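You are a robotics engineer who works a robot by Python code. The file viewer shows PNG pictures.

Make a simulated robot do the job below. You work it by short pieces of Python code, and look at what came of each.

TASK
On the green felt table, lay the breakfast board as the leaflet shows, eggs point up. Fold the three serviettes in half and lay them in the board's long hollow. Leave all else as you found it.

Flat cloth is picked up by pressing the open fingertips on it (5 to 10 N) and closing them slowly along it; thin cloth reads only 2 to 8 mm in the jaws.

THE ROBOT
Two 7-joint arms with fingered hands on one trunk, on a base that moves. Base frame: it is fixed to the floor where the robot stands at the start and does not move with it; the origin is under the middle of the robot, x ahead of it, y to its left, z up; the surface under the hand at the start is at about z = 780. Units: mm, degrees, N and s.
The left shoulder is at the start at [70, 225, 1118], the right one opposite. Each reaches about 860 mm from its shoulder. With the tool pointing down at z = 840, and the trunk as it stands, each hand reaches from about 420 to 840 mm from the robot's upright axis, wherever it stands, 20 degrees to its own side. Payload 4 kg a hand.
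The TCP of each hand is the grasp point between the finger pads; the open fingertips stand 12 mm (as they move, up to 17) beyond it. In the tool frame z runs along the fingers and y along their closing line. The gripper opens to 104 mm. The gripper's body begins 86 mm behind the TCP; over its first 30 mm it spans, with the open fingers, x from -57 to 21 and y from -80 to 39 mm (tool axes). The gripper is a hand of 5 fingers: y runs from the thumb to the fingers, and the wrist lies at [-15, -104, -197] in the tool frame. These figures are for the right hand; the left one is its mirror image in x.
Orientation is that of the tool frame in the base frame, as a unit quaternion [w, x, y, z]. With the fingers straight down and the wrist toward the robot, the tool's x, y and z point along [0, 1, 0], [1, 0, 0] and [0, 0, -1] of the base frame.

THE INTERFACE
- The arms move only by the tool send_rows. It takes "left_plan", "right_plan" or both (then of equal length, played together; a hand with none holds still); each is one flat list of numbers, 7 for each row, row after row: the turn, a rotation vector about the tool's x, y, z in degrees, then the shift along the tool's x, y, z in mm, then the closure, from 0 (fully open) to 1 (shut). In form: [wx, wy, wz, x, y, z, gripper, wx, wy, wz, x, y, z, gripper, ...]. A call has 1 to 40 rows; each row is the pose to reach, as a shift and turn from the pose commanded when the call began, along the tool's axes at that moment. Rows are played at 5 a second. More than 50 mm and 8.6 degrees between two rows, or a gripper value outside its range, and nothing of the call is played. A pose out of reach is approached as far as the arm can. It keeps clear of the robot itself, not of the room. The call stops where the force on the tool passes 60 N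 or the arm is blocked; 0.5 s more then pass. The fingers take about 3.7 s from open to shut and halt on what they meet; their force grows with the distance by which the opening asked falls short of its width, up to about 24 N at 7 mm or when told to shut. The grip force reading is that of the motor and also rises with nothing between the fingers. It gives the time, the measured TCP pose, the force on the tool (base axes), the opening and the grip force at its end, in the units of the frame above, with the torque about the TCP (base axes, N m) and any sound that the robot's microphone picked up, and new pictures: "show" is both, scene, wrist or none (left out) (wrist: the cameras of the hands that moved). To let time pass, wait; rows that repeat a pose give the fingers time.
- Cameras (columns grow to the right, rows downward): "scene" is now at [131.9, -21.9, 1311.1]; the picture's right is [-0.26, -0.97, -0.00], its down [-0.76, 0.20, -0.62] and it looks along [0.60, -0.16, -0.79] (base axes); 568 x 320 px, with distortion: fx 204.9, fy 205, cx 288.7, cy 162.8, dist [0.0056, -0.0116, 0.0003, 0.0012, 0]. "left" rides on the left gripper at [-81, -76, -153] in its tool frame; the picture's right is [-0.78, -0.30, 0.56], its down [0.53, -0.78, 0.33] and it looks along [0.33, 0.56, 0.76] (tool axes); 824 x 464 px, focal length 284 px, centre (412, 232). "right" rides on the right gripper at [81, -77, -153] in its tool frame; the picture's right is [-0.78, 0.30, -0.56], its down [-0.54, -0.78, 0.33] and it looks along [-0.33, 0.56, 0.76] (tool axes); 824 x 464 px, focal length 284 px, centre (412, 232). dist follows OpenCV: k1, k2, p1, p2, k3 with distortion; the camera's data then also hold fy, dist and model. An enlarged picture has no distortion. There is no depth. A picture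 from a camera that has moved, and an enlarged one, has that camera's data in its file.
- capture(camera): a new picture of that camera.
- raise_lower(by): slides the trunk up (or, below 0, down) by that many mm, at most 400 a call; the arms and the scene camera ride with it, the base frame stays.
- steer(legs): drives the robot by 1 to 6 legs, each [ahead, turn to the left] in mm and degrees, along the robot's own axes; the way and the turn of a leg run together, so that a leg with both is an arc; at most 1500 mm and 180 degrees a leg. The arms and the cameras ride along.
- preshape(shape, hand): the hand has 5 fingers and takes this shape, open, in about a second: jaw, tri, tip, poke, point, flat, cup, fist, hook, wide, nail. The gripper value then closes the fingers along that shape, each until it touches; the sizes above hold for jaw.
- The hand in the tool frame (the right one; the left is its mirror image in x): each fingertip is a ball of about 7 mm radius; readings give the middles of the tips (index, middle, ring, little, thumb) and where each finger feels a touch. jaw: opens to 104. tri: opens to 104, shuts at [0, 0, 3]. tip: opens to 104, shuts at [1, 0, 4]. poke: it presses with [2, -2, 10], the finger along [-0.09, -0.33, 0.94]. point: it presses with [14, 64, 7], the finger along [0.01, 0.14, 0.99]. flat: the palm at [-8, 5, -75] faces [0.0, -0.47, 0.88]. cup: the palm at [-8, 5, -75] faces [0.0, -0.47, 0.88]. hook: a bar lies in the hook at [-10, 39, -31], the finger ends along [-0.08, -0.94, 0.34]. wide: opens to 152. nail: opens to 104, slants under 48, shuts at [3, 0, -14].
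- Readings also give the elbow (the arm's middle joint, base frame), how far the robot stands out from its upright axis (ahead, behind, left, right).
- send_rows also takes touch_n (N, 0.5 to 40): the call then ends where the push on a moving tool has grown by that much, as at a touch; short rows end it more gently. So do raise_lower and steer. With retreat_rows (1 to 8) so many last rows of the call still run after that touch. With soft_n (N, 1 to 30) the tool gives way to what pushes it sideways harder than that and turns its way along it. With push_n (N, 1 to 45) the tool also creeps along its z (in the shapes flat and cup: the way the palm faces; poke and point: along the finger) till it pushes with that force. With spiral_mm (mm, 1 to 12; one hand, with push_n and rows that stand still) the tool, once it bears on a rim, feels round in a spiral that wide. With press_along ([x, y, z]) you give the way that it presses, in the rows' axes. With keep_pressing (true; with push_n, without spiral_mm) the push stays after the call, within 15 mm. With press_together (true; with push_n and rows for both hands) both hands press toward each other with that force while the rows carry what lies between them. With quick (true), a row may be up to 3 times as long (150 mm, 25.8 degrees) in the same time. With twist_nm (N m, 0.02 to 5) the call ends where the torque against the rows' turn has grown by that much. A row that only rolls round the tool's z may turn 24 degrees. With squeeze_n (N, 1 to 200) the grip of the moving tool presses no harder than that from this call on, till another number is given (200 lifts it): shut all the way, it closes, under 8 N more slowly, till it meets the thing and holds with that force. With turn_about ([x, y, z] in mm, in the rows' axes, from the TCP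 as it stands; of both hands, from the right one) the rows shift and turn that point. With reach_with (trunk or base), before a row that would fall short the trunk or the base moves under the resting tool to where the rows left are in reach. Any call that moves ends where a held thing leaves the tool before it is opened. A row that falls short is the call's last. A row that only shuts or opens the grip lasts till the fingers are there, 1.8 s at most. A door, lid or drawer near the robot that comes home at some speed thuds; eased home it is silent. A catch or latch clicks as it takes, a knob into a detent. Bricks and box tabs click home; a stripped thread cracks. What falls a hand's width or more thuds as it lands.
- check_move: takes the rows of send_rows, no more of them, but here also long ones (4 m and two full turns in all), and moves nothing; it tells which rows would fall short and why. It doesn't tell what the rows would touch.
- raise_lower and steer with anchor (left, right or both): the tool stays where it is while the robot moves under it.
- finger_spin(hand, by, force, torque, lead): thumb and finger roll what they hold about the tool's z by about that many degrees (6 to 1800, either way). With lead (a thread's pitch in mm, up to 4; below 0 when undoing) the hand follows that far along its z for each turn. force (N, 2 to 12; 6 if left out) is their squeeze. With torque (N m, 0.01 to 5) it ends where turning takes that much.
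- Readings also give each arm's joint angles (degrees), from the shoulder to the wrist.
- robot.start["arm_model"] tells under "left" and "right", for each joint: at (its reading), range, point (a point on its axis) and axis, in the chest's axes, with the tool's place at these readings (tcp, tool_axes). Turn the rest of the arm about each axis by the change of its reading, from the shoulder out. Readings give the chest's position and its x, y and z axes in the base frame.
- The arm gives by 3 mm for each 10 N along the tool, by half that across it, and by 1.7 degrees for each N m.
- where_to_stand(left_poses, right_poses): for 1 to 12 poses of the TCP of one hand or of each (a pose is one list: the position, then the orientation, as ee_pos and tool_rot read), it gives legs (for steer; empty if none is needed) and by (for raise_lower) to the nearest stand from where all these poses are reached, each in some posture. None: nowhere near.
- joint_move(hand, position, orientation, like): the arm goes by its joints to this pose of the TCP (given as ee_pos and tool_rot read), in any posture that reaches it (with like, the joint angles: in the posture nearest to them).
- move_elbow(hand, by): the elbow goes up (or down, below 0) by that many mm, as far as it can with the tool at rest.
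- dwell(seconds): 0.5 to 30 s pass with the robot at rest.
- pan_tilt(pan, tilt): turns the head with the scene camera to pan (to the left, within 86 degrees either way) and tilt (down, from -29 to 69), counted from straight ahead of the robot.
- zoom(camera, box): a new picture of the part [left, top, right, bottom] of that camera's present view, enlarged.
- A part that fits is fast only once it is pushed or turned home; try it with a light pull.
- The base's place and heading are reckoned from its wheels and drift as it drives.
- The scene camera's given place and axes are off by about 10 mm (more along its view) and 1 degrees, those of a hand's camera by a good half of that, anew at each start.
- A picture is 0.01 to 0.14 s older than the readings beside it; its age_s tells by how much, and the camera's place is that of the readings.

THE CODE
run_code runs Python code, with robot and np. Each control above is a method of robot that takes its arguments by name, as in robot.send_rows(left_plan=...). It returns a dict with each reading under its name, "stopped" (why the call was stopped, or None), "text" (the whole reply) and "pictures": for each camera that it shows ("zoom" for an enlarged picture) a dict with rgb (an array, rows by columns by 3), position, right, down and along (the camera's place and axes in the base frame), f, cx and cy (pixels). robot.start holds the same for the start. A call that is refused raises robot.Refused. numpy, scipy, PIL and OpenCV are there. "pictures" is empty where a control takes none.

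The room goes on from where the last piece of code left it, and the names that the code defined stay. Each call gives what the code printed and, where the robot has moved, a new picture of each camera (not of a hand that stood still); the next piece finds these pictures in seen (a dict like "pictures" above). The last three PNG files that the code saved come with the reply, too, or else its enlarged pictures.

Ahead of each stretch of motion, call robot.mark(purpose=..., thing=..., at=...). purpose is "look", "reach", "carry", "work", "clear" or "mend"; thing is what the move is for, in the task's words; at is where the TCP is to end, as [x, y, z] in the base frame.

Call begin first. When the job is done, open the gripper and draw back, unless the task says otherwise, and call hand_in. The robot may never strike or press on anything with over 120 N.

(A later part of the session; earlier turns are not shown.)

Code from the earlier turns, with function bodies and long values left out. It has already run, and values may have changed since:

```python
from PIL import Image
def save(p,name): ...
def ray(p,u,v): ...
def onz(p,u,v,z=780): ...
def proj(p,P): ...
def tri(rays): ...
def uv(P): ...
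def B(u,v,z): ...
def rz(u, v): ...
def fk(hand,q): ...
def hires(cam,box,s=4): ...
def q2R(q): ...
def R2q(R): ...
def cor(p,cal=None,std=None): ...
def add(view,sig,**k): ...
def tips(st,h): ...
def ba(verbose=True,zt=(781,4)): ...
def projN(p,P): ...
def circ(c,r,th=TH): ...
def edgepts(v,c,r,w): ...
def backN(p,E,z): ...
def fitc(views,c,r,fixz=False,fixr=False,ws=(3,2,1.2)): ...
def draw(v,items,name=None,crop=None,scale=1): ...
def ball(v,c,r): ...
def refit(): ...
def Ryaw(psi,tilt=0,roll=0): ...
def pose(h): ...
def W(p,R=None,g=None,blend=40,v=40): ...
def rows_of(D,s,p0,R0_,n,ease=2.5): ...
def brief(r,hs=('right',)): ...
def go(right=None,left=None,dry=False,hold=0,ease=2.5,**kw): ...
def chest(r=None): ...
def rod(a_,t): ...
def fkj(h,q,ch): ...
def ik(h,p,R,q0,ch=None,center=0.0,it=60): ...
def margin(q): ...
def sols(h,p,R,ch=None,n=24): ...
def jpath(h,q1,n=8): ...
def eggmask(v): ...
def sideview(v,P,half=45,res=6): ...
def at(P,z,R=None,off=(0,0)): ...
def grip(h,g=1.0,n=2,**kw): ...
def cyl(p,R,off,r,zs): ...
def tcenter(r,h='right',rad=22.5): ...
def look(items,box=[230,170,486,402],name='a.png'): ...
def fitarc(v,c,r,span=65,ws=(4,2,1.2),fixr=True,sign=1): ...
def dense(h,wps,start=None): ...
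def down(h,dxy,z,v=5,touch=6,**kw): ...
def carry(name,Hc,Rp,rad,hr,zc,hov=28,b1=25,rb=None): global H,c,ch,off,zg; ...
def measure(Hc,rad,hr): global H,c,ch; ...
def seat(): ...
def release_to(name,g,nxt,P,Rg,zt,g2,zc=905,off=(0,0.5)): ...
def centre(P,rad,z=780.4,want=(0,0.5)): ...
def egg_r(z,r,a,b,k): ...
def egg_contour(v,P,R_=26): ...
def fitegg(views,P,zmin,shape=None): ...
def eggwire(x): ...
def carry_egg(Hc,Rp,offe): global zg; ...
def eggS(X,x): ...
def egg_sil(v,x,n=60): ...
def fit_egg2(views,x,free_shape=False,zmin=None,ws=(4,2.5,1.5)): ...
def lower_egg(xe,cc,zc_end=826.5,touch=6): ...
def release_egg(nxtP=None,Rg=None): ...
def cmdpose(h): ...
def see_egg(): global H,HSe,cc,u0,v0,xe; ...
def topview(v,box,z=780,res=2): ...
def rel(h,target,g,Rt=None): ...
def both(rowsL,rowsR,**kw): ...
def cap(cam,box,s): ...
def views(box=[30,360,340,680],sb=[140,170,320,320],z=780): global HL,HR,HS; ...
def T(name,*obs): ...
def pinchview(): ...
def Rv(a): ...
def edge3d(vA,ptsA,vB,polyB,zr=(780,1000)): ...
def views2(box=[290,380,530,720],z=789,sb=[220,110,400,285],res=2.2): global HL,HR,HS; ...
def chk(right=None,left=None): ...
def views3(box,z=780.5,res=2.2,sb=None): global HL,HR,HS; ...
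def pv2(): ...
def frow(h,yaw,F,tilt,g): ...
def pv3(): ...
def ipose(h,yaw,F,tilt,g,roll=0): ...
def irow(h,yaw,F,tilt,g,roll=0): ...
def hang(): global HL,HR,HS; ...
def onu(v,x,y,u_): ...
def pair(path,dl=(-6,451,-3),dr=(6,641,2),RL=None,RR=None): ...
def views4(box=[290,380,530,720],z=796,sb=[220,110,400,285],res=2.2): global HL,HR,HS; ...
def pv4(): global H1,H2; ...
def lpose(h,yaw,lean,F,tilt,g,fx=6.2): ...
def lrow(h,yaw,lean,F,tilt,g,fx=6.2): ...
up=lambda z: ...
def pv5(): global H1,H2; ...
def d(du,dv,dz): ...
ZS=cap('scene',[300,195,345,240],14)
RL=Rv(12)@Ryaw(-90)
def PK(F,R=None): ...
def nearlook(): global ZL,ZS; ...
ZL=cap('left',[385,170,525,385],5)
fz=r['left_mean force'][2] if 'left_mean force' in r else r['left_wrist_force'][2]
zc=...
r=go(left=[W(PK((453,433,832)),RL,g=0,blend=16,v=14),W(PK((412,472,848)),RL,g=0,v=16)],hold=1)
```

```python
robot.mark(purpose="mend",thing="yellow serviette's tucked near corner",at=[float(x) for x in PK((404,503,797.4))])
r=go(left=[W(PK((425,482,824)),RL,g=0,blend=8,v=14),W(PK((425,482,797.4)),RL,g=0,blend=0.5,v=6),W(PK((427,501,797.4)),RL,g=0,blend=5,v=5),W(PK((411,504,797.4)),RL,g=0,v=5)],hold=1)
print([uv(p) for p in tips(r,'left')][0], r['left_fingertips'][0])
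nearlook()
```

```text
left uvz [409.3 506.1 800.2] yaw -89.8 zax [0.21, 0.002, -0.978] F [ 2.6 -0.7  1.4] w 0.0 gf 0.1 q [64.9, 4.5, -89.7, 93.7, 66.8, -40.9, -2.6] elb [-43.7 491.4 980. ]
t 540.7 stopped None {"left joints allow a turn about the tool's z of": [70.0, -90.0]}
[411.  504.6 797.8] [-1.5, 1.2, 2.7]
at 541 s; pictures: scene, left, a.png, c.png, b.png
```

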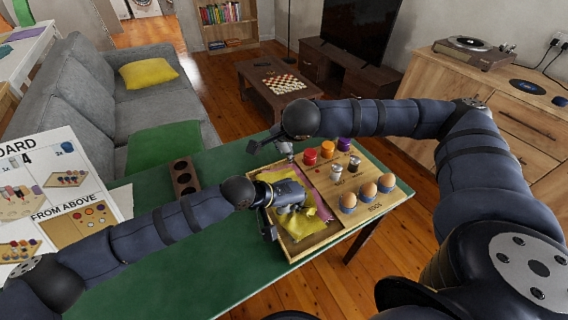

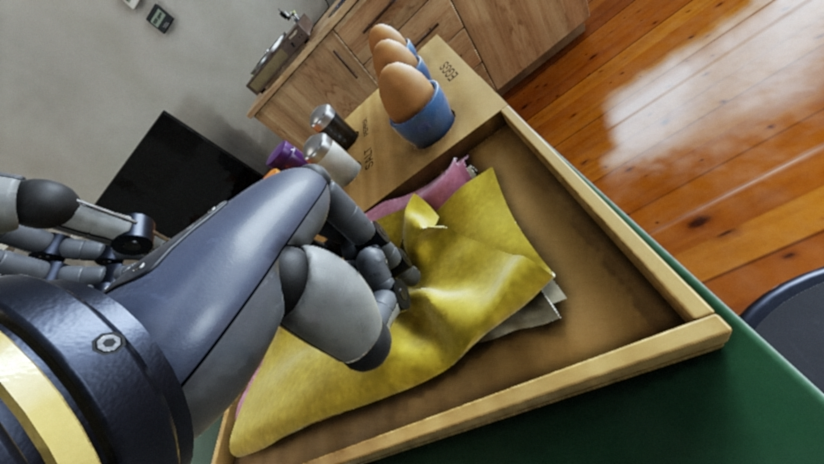

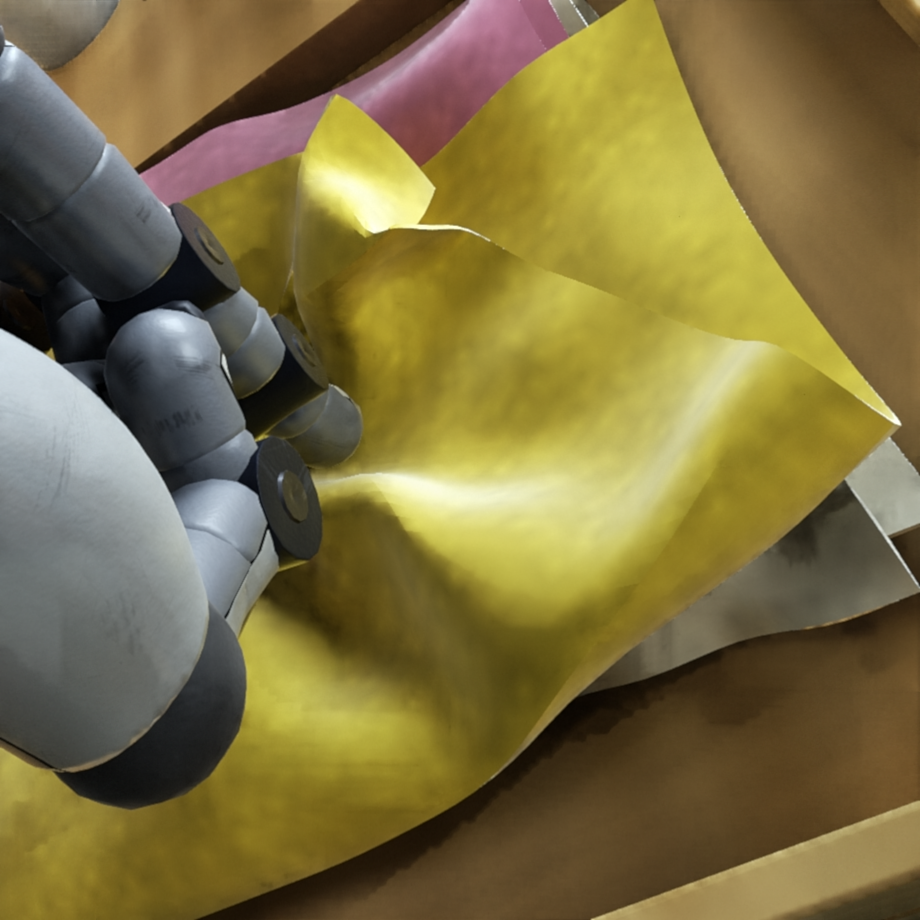

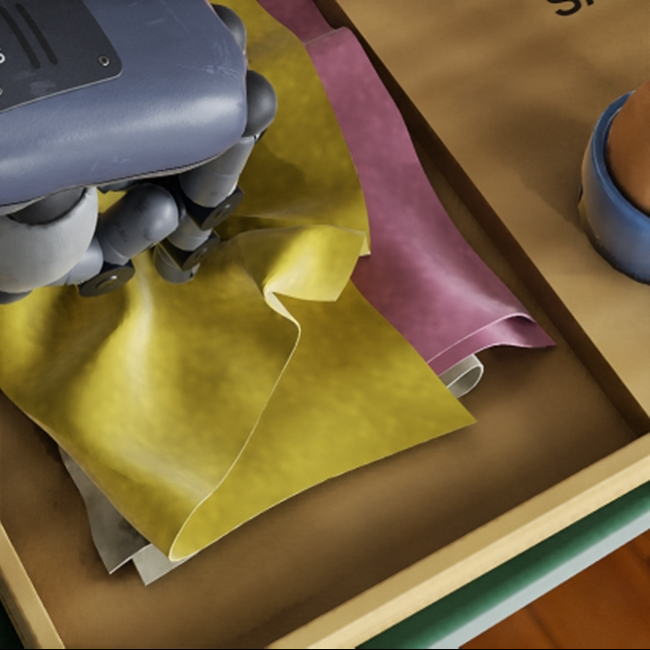

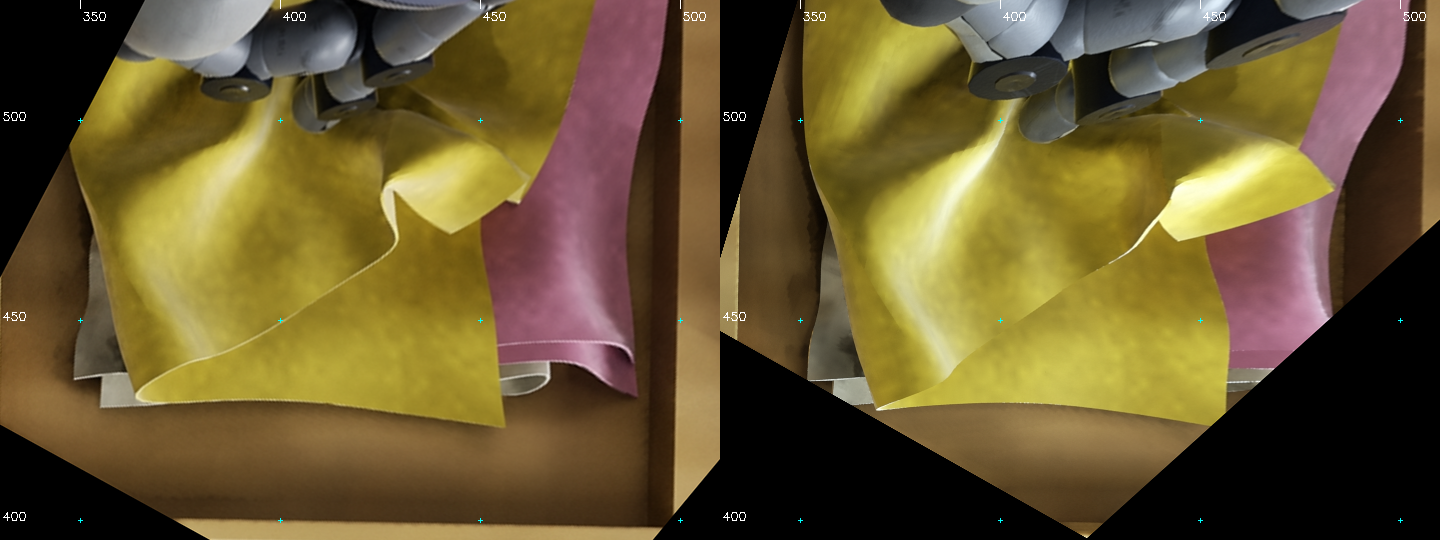

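```python
T('tip',(ZL,435,188),(ZS,335,301))
T('right pleat',(ZL,336,95),(ZS,364,233))
T('near pleat',(ZL,375,232),(ZS,266,291))
T('near bend',(ZL,480,236),(ZS,300,330))
T('bottom corner',(ZL,655,-2),(ZS,476,421))
T('fold near',(ZL,900,425),(ZS,172,558))
```

```text
tip [440.8 469.3 803.7] [0.7 0.7]
right pleat [451.5 473.9 823.6] [1.6 1.6]
near pleat [418.  472.8 824.2] [0.6 0.6]
near bend [427.5 466.2 802.4] [1.5 1.5]
bottom corner [457.2 423.7 796.5] [0.7 0.7]
fold near [361.6 427.  813.7] [0.6 0.6]
at 541 s; pictures: none, as the robot has not moved
```

```python
r=go(left=[W(PK((405,524,797.4)),RL,g=0,v=5)],hold=1)
print([uv(p) for p in tips(r,'left')][0], r['left_fingertips'][0])
def nearlook(zl=[330,140,560,370]):
    global ZL,ZS
    ZL=cap('left',zl,4); ZS=cap('scene',[275,175,345,245],10)
    save(ZL,'a.png'); save(ZS,'c.png')
    Image.fromarray(np.hstack([topview(v,[330,395,510,545],z=800,res=4) for v in (ZS,ZL)])).save('b.png')
nearlook()
```

```text
left uvz [403.7 526.3 800.3] yaw -89.8 zax [0.21, 0.002, -0.978] F [ 0.1 -0.6  1.6] w 0.0 gf 0.0 q [65.5, 5.1, -88.9, 90.8, 71.5, -40.4, -7.9] elb [-46.1 492.9 984. ]
t 542.4 stopped None {"left joints allow a turn about the tool's z of": [70.0, -90.0]}
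[403.4 522.7 798.3] [-3.6, -0.8, 1.9]
at 542 s; pictures: scene, left, a.png, c.png, b.png
```

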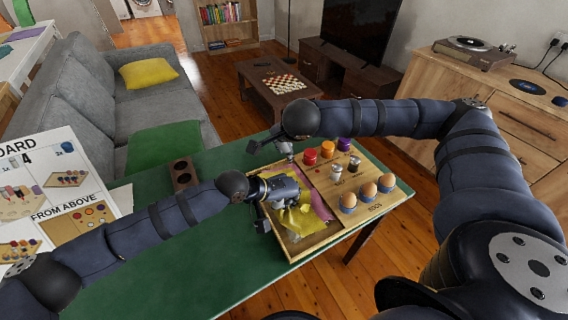

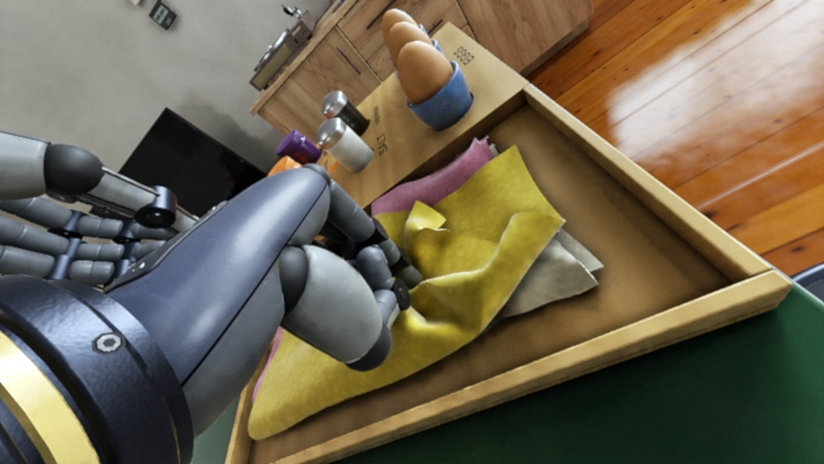

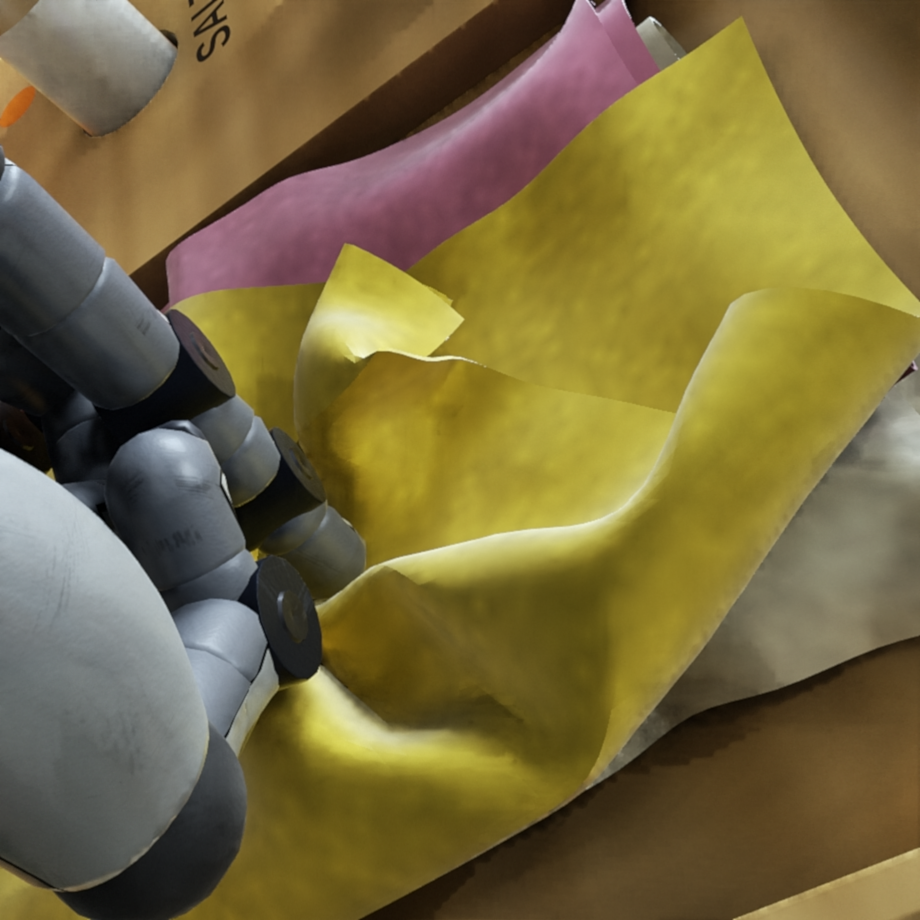

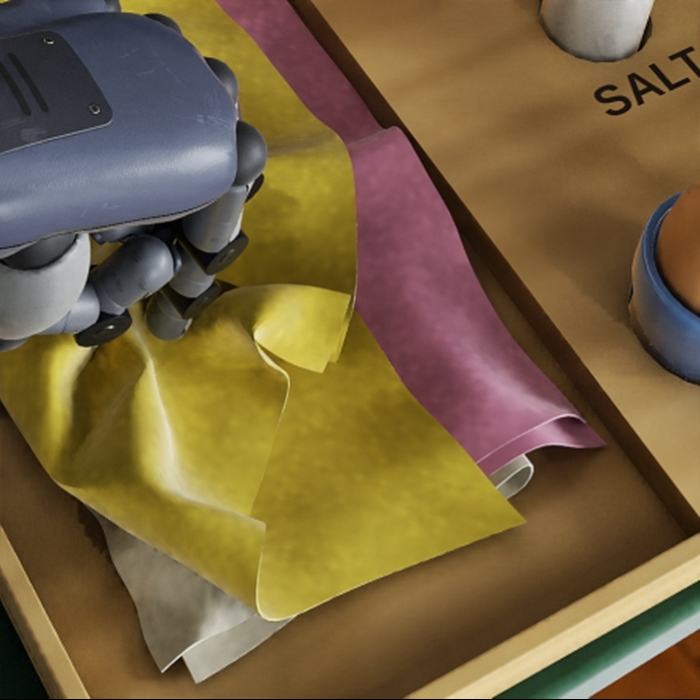

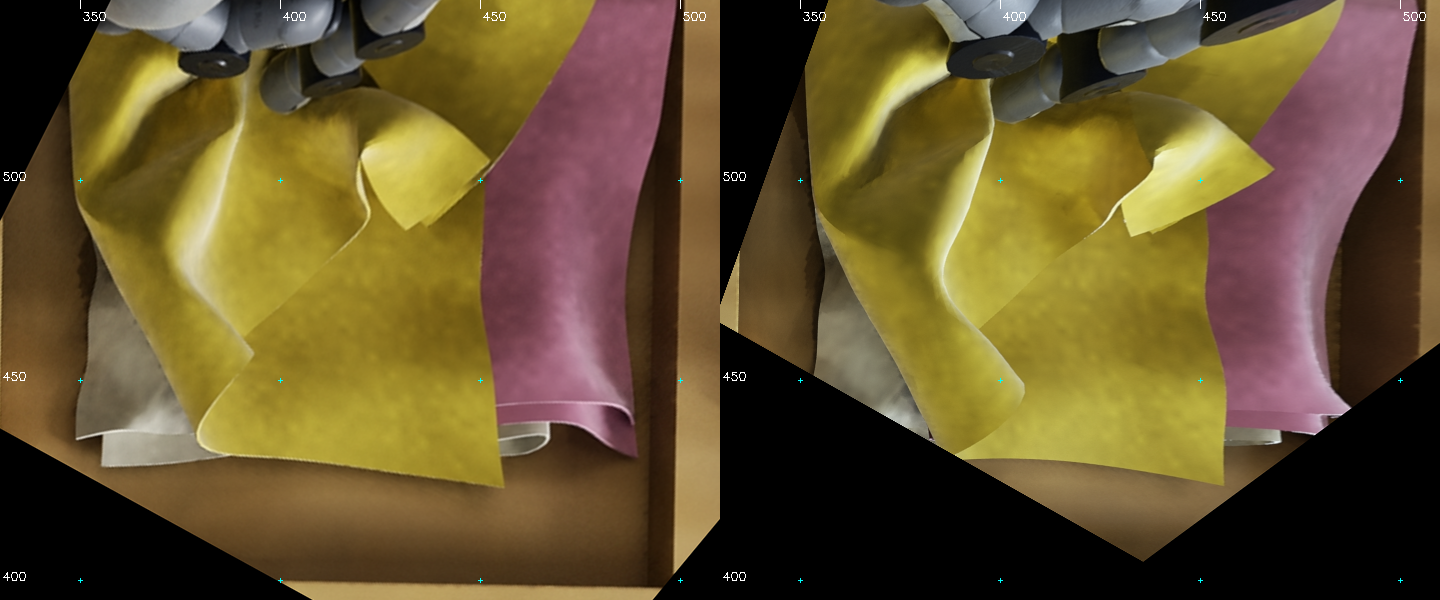

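```python
r=go(left=[W(PK((405,524,806)),RL,g=0,blend=2,v=2.5),W(PK((402,520,845)),RL,g=0,v=12)],hold=2)
print([uv(p) for p in tips(r,'left')][0], r['left_fingertips'][0])
nearlook([340,160,570,390])
```

```text
left uvz [400.9 522.6 848.2] yaw -89.8 zax [0.21, 0.002, -0.978] F [ 2.3  0.6 -0.3] w 0.0 gf 0.0 q [70.4, 5.8, -86.6, 95.4, 73.1, -44.0, -3.4] elb [ -51.2  503.9 1010. ]
t 544.7 stopped None {'left_mean force': [-0.19, -2.23, -0.56], 'right_mean force': [0.6, -0.64, -0.5], "left joints allow a turn about the tool's z of": [70.0, -100.0]}
[401.5 519.4 845.6] [-3.2, 0.0, 2.7]
at 545 s; pictures: scene, left, a.png, c.png, b.png
```

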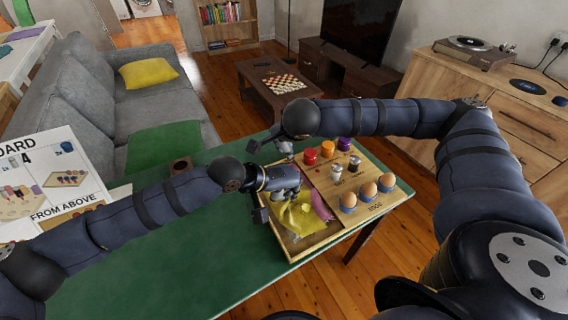

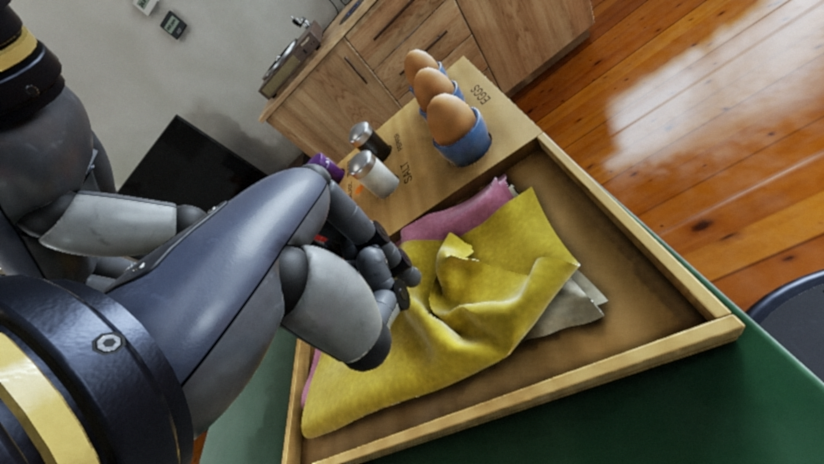

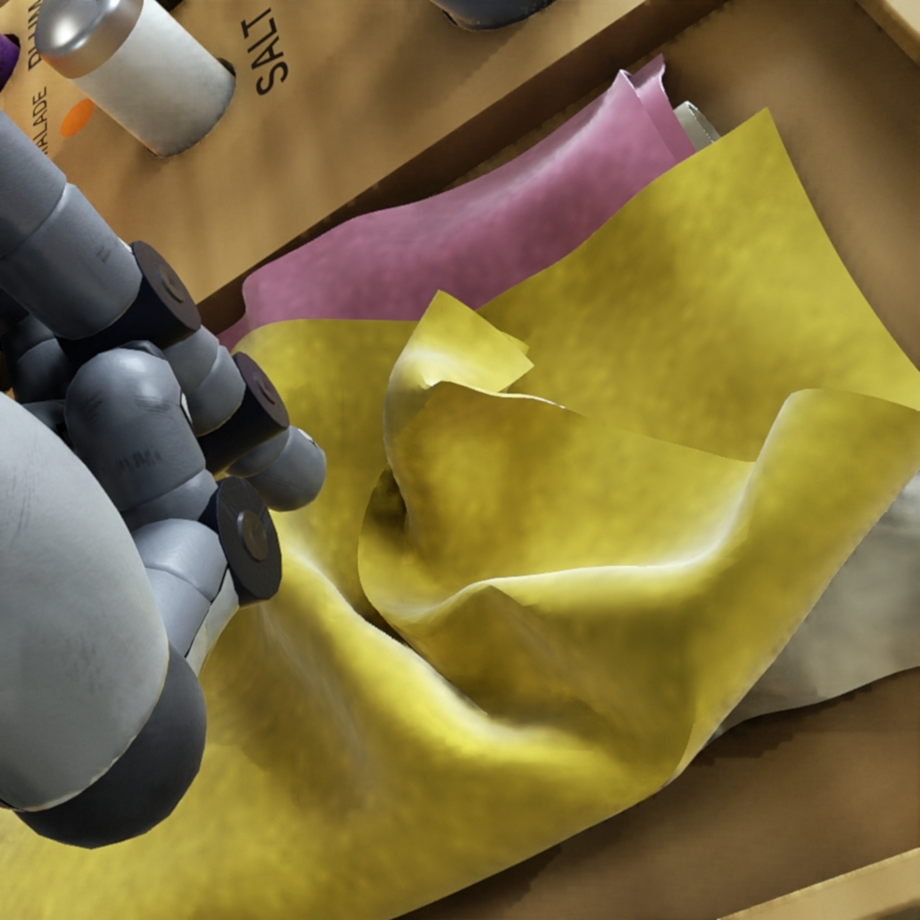

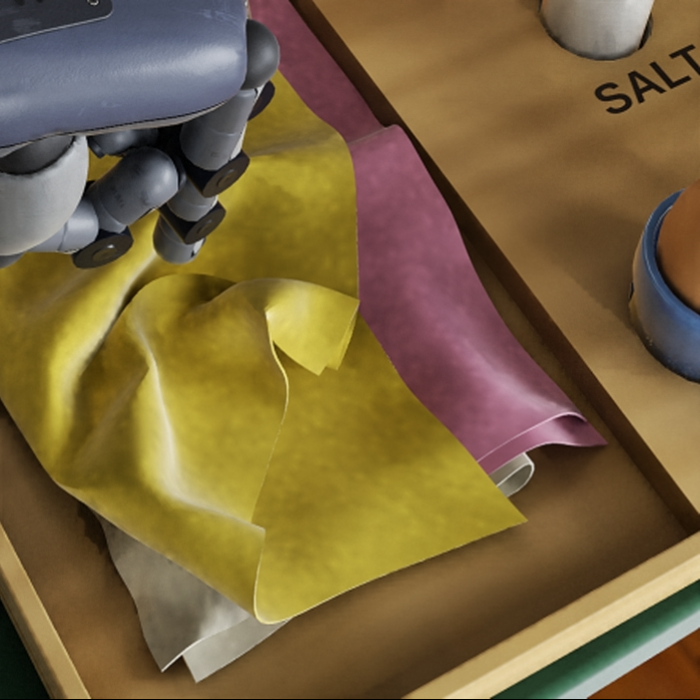

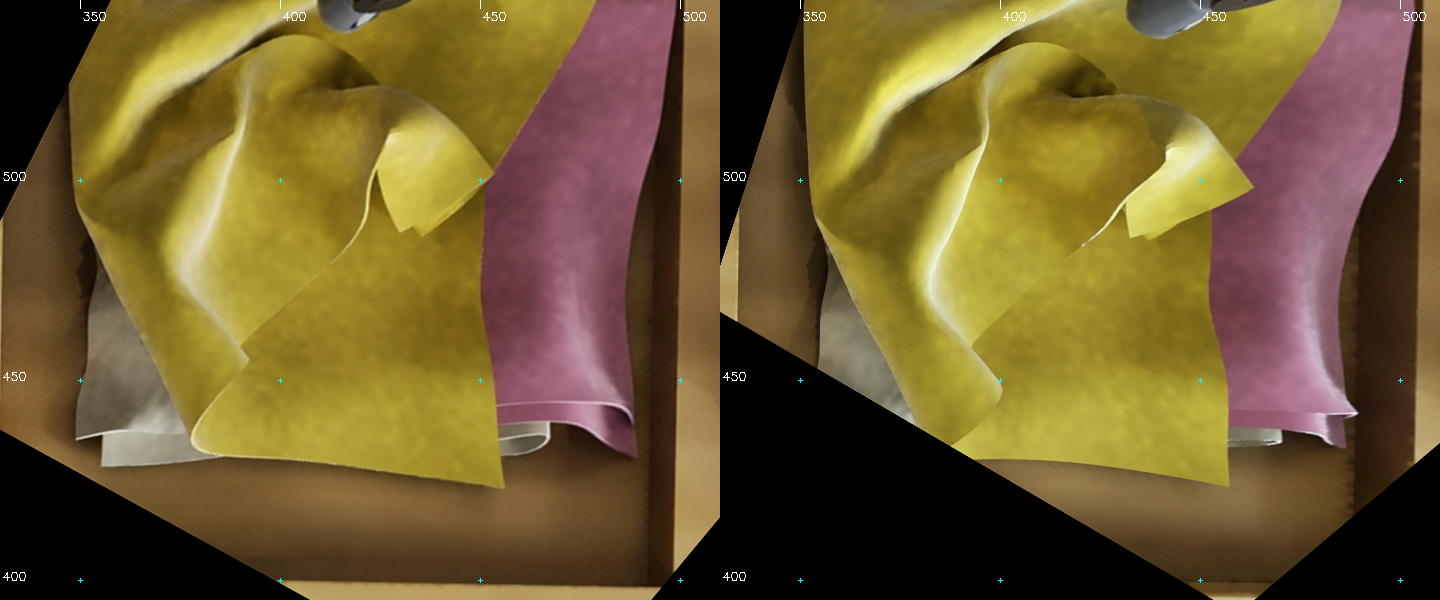

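```python
Z1=cap('left',[425,222,490,287],14); Z2=cap('scene',[294,195,318,219],36)
save(Z1,'a.png'); save(Z2,'c.png')
HS=cap('scene',[220,110,400,285],5); HR=cap('right',[60,130,460,464],2.5); HL=cap('left',[180,140,640,464],2.2)
Image.fromarray(np.hstack([topview(v,[300,385,520,715],z=800,res=2.4) for v in (HS,HR,HL)])).save('b.png')
```

```text
at 545 s; pictures: a.png, c.png, b.png
```

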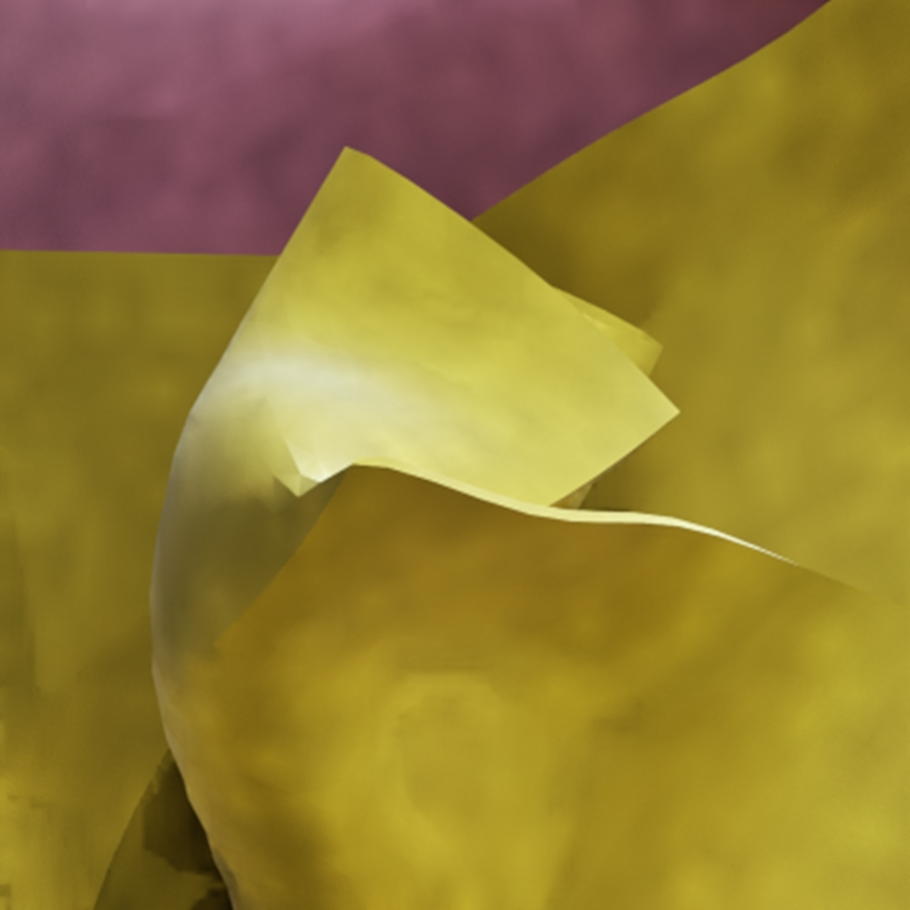

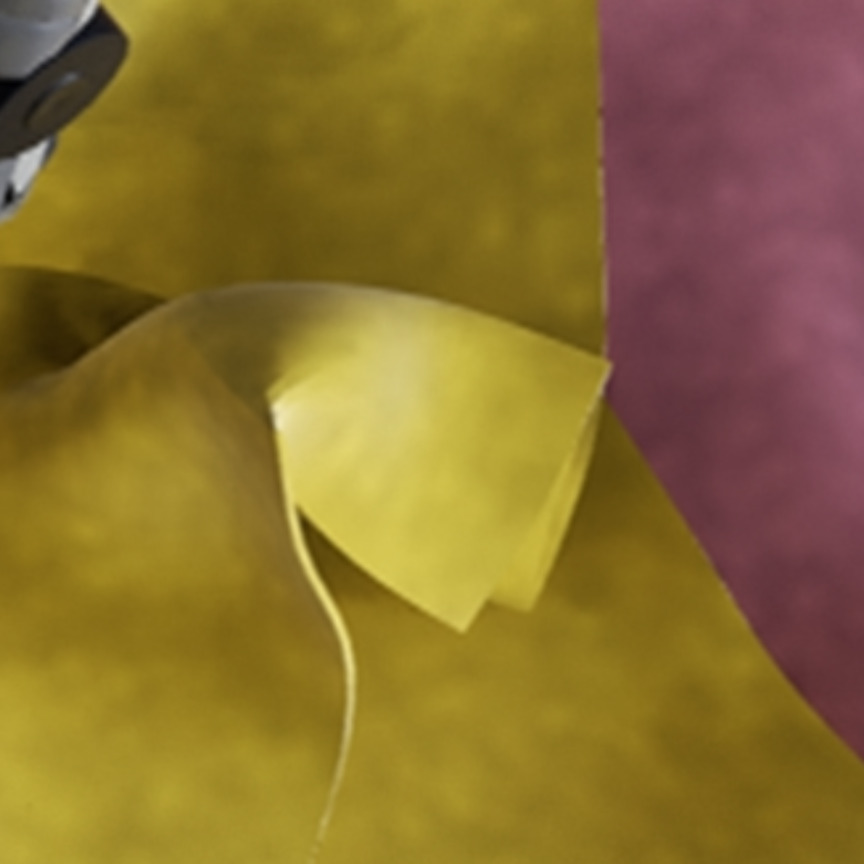

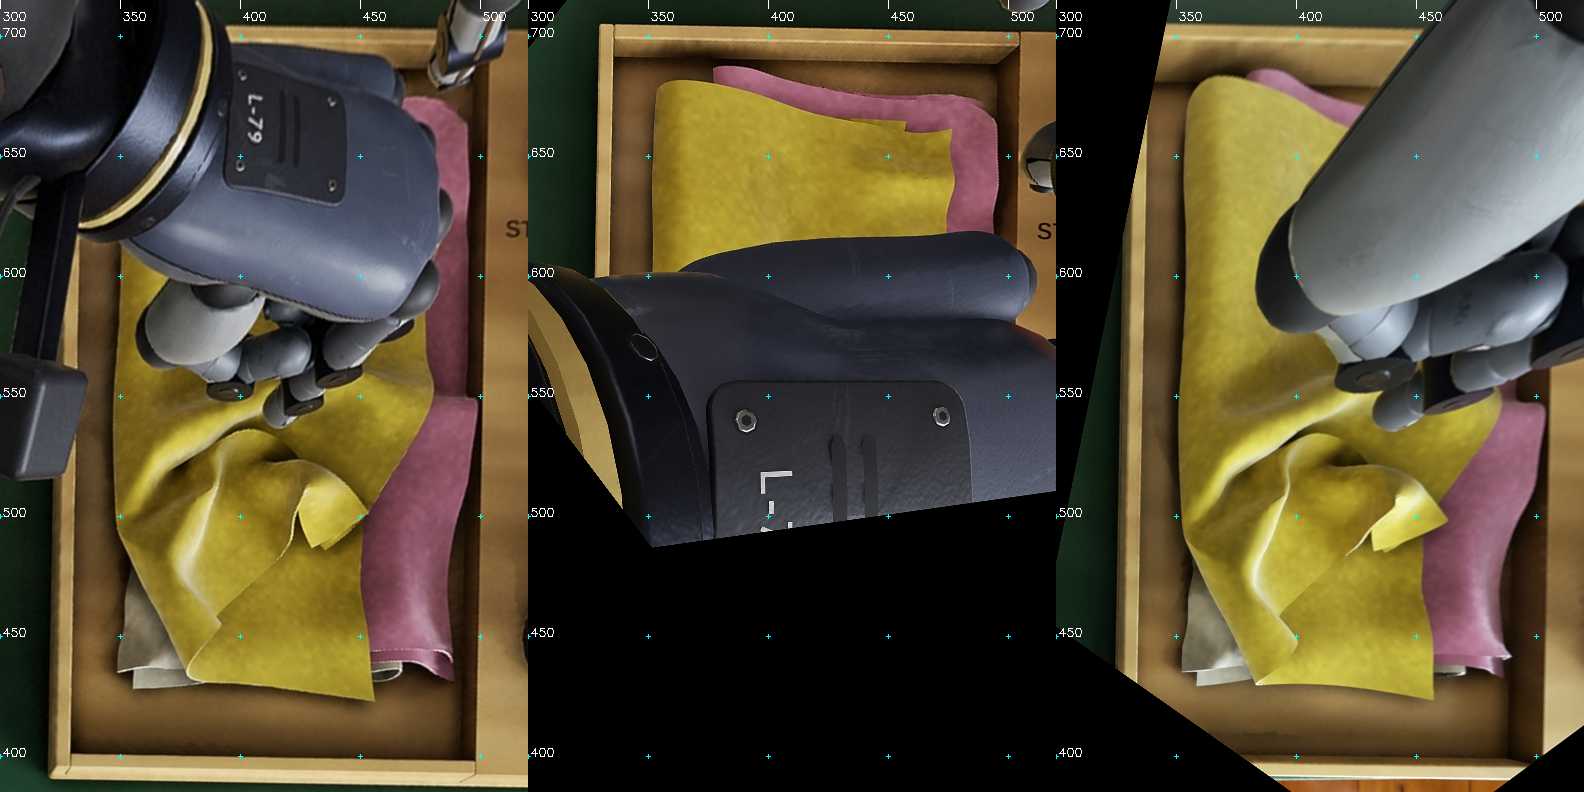

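```python
Pt=T('tip',(Z1,679,411),(Z2,464,632))
P2=T('second',(Z1,662,348),(Z2,530,610))
Pr=T('right pleat',(Z1,346,148),(Z2,610,363))
Pn=T('near pleat',(Z1,299,494),(Z2,271,398))
T('near bend',(Z1,680,521),(Z2,352,680))
T('back ridge',(ZL,487,582),(ZS,150,350))
print(np.linalg.norm(Pt-Pr),np.linalg.norm(Pt-Pn),np.linalg.norm(P2-Pr),np.linalg.norm(Pn-Pr))
go(right=[W(B(438,560,895),blend=30),W(B(438,497,850),Rv(10)@Ryaw(0),g=0.78,blend=10),W(B(438,497,815),blend=1),W(B(440,480,840),blend=10),W(B(446,440,835),Rv(5)@Ryaw(40,-20)),W(B(444,446,815))],left=[W(B(380,505,880),blend=30,v=45),W(B(190,455,915),v=45)],dry=True)
```

```text
tip [427.2 484.  806.8] [0. 0.]
second [433.9 484.3 803.9] [0.1 0.1]
right pleat [445.  492.4 819.7] [0.4 0.4]
near pleat [415.6 496.8 832. ] [0.2 0.2]
near bend [416.1 483.6 812.4] [1.3 1.3]
back ridge [382.8 501.9 826.1] [2.4 2.4]
23.459935113336524 30.53199779474756 20.92937540447322 32.191994812986124
15 right hand would fall short: row 4, 5, 6, 7, 8, 9, 10, 11, 12, 13 (row 4: joint 4 at its end (1 is at the shoulder); short by 8.0 mm and 0.0 degrees; another posture of the arm reaches the last pose; with reach_with the robot looks for a place from which the rows are in reach)
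left fingertips at the last pose, as now bent (base frame): [[387.0, -301.0, 912.0], [402.0, -290.0, 960.0], [419.0, -290.0, 968.0], [431.0, -290.0, 974.0], [387.0, -288.0, 955.0]]
right fingertips at the last pose, as now bent (base frame): [[331.0, -532.0, 802.0], [337.0, -547.0, 804.0], [346.0, -561.0, 808.0], [358.0, -571.0, 819.0], [296.0, -553.0, 821.0]]
at 545 s; pictures: scene
```

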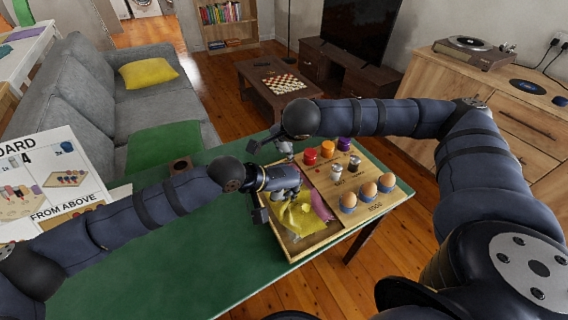

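```python
for y0,y1,ln,tl in ((-15,15,0,-15),(-20,10,0,-10),(-25,5,0,-10),(-20,10,-10,-15),(-30,0,8,-15),(-35,-10,0,-10)):
    print(y0,y1,ln,tl)
    chk(left=[W(B(431,495,860),Rv(ln)@Ryaw(y0),blend=10),W(B(431,495,817),blend=1),W(B(436,478,842),blend=10),W(B(447,438,835),Rv(ln)@Ryaw(y1,tl)),W(B(444,446,815))])
for y0,y1,ln,t0,tl in ((0,40,10,-20,-25),(0,30,0,-15,-25)):
    chk(right=[W(B(438,560,895),blend=30),W(B(438,497,850),Rv(ln)@Ryaw(y0,t0),g=0.78,blend=10),W(B(438,497,815),blend=1),W(B(440,480,840),blend=10),W(B(446,440,835),Rv(ln)@Ryaw(y1,tl)),W(B(444,446,815))],left=[W(B(380,505,880),blend=30,v=45),W(B(190,455,915),v=45)])
```

```text
-15 15 0 -15
22 left hand would fall short: row 15, 16, 17, 18, 19, 20, 21, 22 (row 15: the arm would meet the robot's body; short by 7.0 mm and 0.0 degrees; no clear posture reaches the last pose from here; it does with the tool turned by [-29.0, 0.0, 8.0] degrees about the base axes; with reach_with the robot looks for a place from which the rows are in reach)
-20 10 0 -10
20 left hand would fall short: row 14, 15, 16, 17, 18, 19, 20 (row 14: the arm would meet the robot's body; short by 10.0 mm and 1.0 degrees; no clear posture reaches the last pose from here; it does with the tool turned by [-29.0, 3.0, 5.0] degrees about the base axes; with reach_with the robot looks for a place from which the rows are in reach)
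-25 5 0 -10
20 left hand would fall short: row 15, 16, 17, 18, 19, 20 (row 15: the arm would meet the robot's body; short by 9.0 mm and 6.0 degrees; no clear posture reaches the last pose from here; it does with the tool turned by [-29.0, 5.0, 5.0] degrees about the base axes; with reach_with the robot looks for a place from which the rows are in reach)
-20 10 -10 -15
21 left hand would fall short: row 12, 13, 14, 15, 16, 17, 18, 19, 20, 21 (row 12: the arm would meet the robot's body; short by 2.0 mm and 3.0 degrees; no clear posture reaches the last pose from here; it does with the tool turned by [-19.0, 22.0, 8.0] degrees about the base axes; with reach_with the robot looks for a place from which the rows are in reach)
-30 0 8 -15
19 left hand would fall short: row 17, 18, 19 (row 17: the arm would meet the robot's body; short by 4.0 mm and 3.0 degrees; no clear posture reaches the last pose from here; it does with the tool turned by [4.0, 14.0, -2.0] degrees about the base axes; with reach_with the robot looks for a place from which the rows are in reach)
-35 -10 0 -10
18 left hand would fall short: row 14, 15, 16, 17, 18 (row 14: the arm would meet the robot's body; short by 4.0 mm and 3.0 degrees; no clear posture reaches the last pose from here; it does with the tool turned by [-13.0, 6.0, 3.0] degrees about the base axes; with reach_with the robot looks for a place from which the rows are in reach)
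15 every row is in reach
14 every row is in reach
at 545 s; pictures: scene
```

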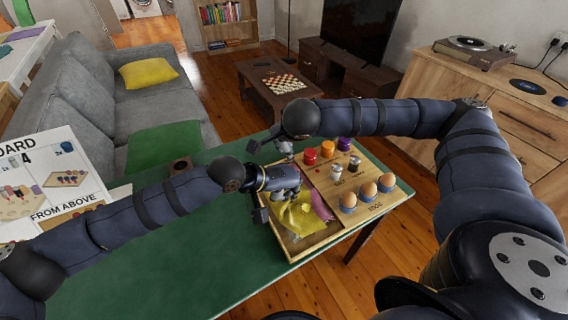

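```python
robot.mark(purpose="mend",thing="yellow serviette's standing near corner",at=[float(x) for x in B(433,500,818)])
RP=Rv(8)@Ryaw(-8,-15)
r=go(left=[W(B(370,500,880),blend=30,v=45),W(B(170,450,920),v=45)],
     right=[W(B(440,610,903),blend=15,v=12),W(B(436,530,885),RP,blend=30,v=28),W(B(433,500,848),RP,g=0.74,v=16)],hold=1)
print([uv(p) for p in tips(r,'right')])
ZR=cap('right',[290,200,490,400],4.5); ZS=cap('scene',[275,175,345,245],10); ZL=cap('left',[340,120,500,280],5)
save(ZR,'a.png'); save(ZS,'c.png'); save(ZL,'b.png')
```

```text
right uvz [433.3 500.  847.6] yaw -10.1 zax [0.098, -0.258, -0.961] F [-0.2 -2.1 -1.2] w 28.3 gf 0.0 q [71.1, 65.4, -82.9, 140.5, 53.5, -94.4, 81.3] elb [ 706.5  353.9 1071. ]
left uvz [169.9 449.3 920.3] yaw -90.1 zax [0.209, -0.001, -0.978] F [2.1 0.8 0.7] w 0.0 gf 0.0 q [72.9, 50.1, -77.8, 135.5, 89.1, -48.4, -9.8] elb [-276.6  406.3 1057. ]
t 547.1 stopped None {"left joints allow a turn about the tool's z of": [200.0, -20.0], "right joints allow a turn about the tool's z of": [80.0, -250.0]}
[array([431.3, 519.8, 837.9]), array([447.3, 516.2, 840.2]), array([463.7, 516.9, 846.1]), array([476.7, 519.6, 858.6]), array([431.3, 480. , 849.6])]
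at 547 s; pictures: scene, right, left, a.png, c.png, b.png
```

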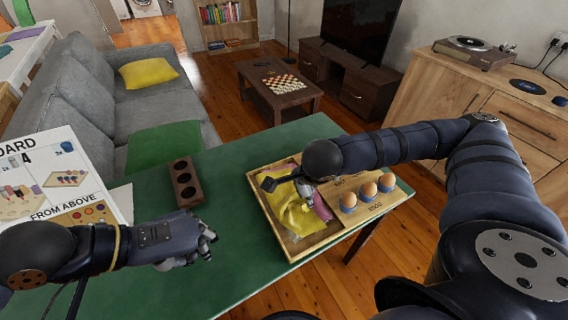

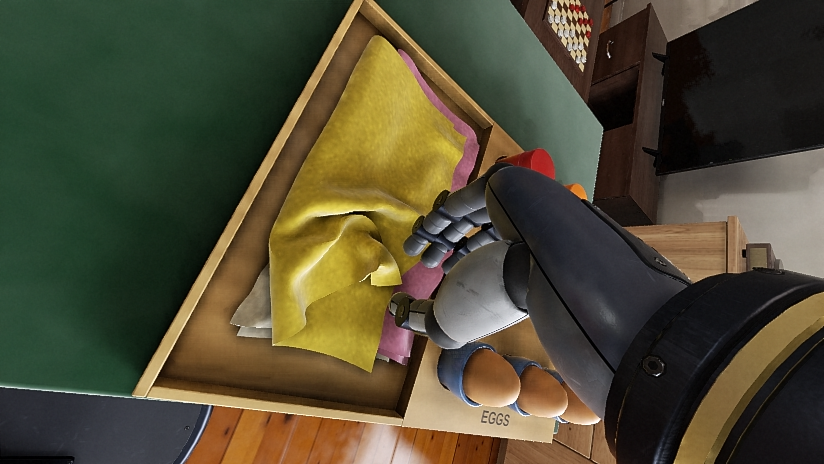

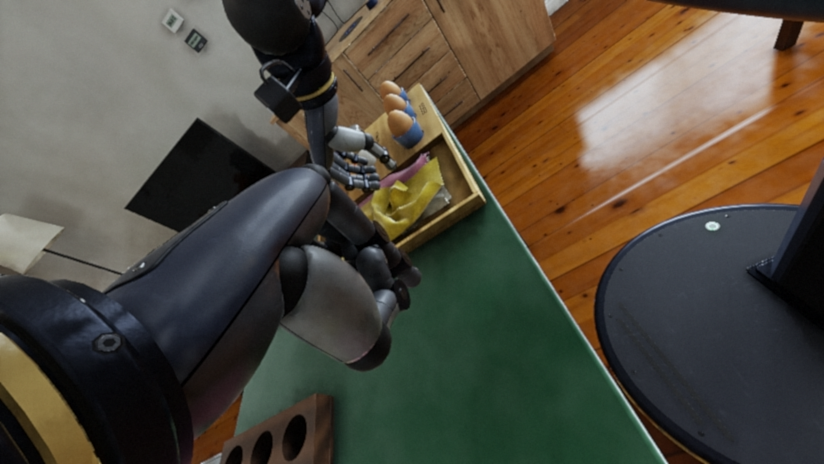

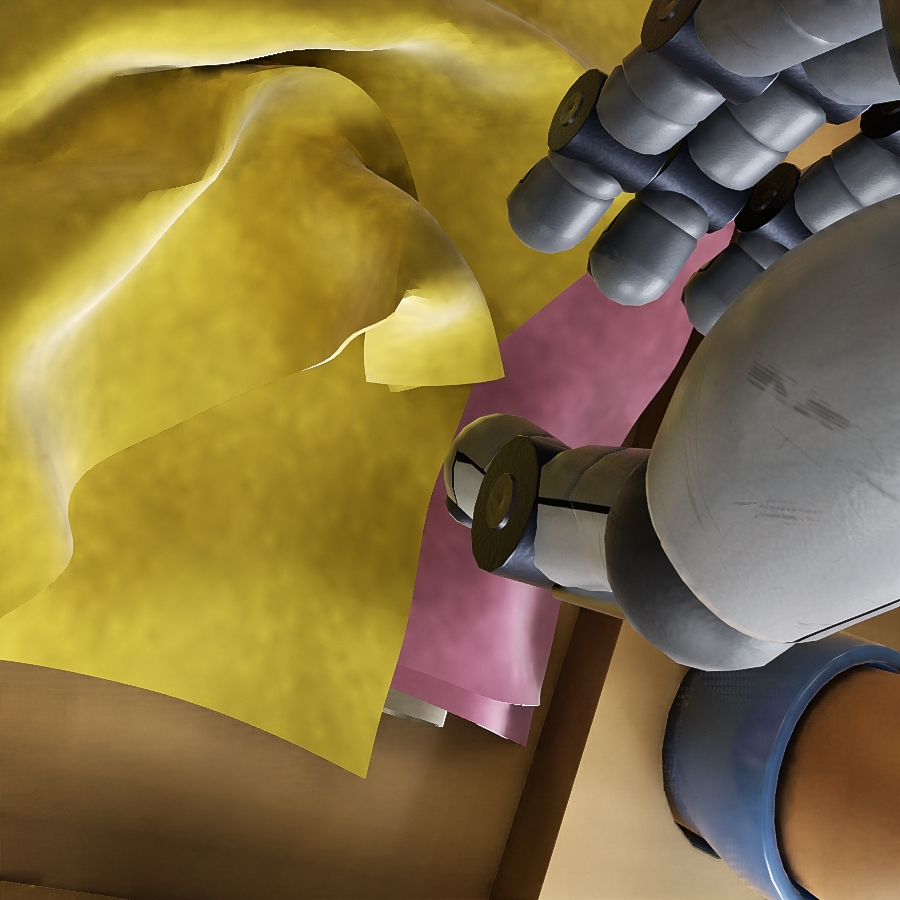

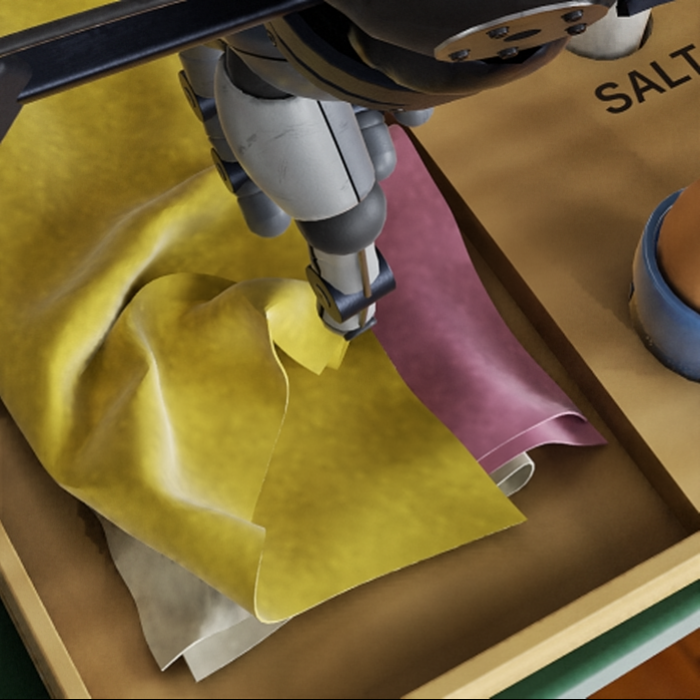

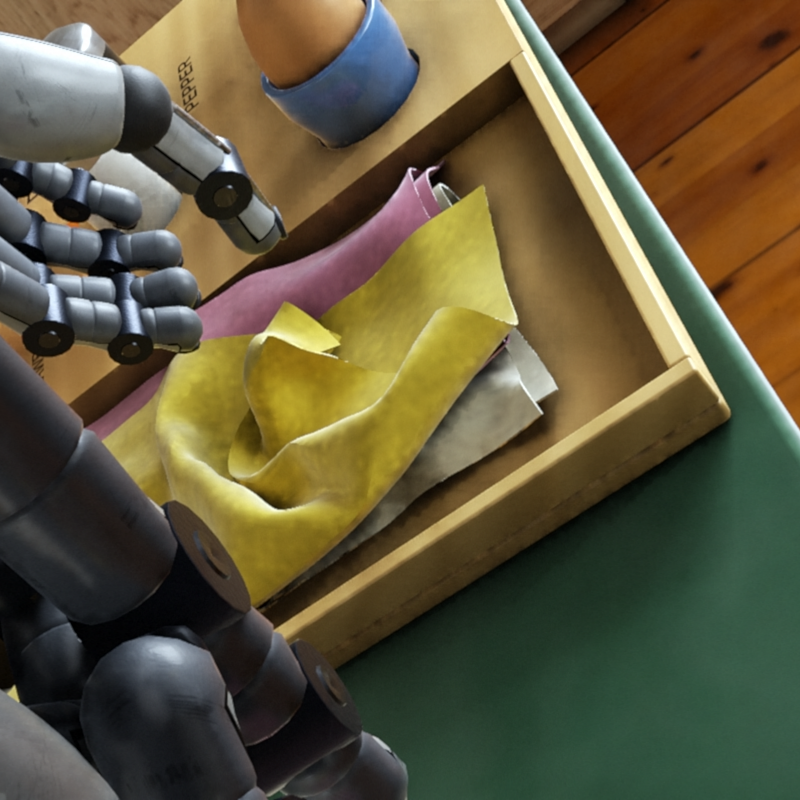

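```python
T('tip',(ZR,366,381),(ZS,320,374),(ZL,340,342))
T('right pleat',(ZR,504,378),(ZL,285,301),(Z2,610,363))
T('near pleat',(ZR,412,293),(ZS,267,307),(ZL,268,335))
T('crest',(ZR,440,225),(ZS,275,279),(ZL,244,370))
T('bottom corner',(ZR,366,778),(ZS,527,519),(ZL,484,186))
T('thumb tip',(ZR,492,462),(ZL,255,228))
T('index tip',(ZR,552,207),(ZL,180,329),(ZS,265,213))
```

```text
tip [431.  486.9 798.8] [1.2 0.7 1.8]
right pleat [448.5 495.1 812.8] [0.9 1.6 0.9]
near pleat [420.  499.5 824.6] [2.  1.7 3.6]
crest [429.3 514.3 812.6] [2.6 1.5 1.2]
bottom corner [458.9 424.2 794.6] [0.9 1.  1.5]
thumb tip [428.7 479.1 849.9] [1.9 1.9]
index tip [429.5 518.9 839.8] [1.1 1.7 0.9]
at 547 s; pictures: none, as the robot has not moved
```

```python
r=go(right=[W(B(434,499,815),RP,g=0.74,v=10)])
CP={h:cmdpose(h) for h in ('left','right')}
p=CP['right'][0]
r=both(None,[rel('right',p,0.83),rel('right',p+d(0,-0.5,-0.5),0.92),rel('right',p+d(0,-1,-1),1.0),rel('right',p+d(0,-1,-1),1.0),rel('right',p+d(0,-1,-1),1.0)])
def look3():
    global ZR,ZS,ZL
    ZR=cap('right',[290,190,500,400],4.3); ZS=cap('scene',[275,175,345,245],10); ZL=cap('left',[350,125,490,265],5)
    save(ZR,'a.png'); Image.fromarray(np.hstack([ZS['rgb'],ZL['rgb']])).save('c.png')
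look3()
```

```text
right uvz [434.6 499.3 814. ] yaw -10.1 zax [0.098, -0.258, -0.961] F [1.2 1.6 2.1] w 28.3 gf 0.1 q [66.5, 65.0, -85.7, 138.8, 46.9, -91.1, 82.0] elb [ 706.3  350.8 1058. ]
t 548.5 stopped None {"right joints allow a turn about the tool's z of": [80.0, -250.0]}
left uvz [170.2 449.5 920.2] yaw -90.1 zax [0.209, -0.003, -0.978] F [2.1 0.7 0.6] w 0.0 gf 0.1 q [73.0, 50.0, -77.8, 135.4, 89.1, -48.5, -9.7] elb [-276.6  406.3 1057. ]
right uvz [434.1 498.5 814.1] yaw -10.1 zax [0.098, -0.258, -0.961] F [1.2 0.8 2. ] w 4.2 gf 14.1 q [66.5, 65.0, -85.7, 139.0, 46.9, -91.2, 82.2] elb [ 705.3  350.5 1058. ]
t 550.9 stopped None {'left_mean force': [0.12, -2.26, 0.62], 'right_mean force': [0.63, -1.27, 1.77], "right joints allow a turn about the tool's z of": [80.0, -250.0]}
left [[-3.2, 0.0, 2.7], [9.0, -4.4, -47.6], [24.9, -7.1, -54.7], [37.1, -9.0, -61.7], [-6.6, -3.1, -41.8]]
right [[6.1, 7.7, 3.9], [-10.4, 8.9, 2.6], [-27.2, 3.4, 0.7], [-41.7, 6.5, -11.9], [1.0, -6.2, 0.9]]
at 552 s; pictures: scene, right, a.png, c.png
```

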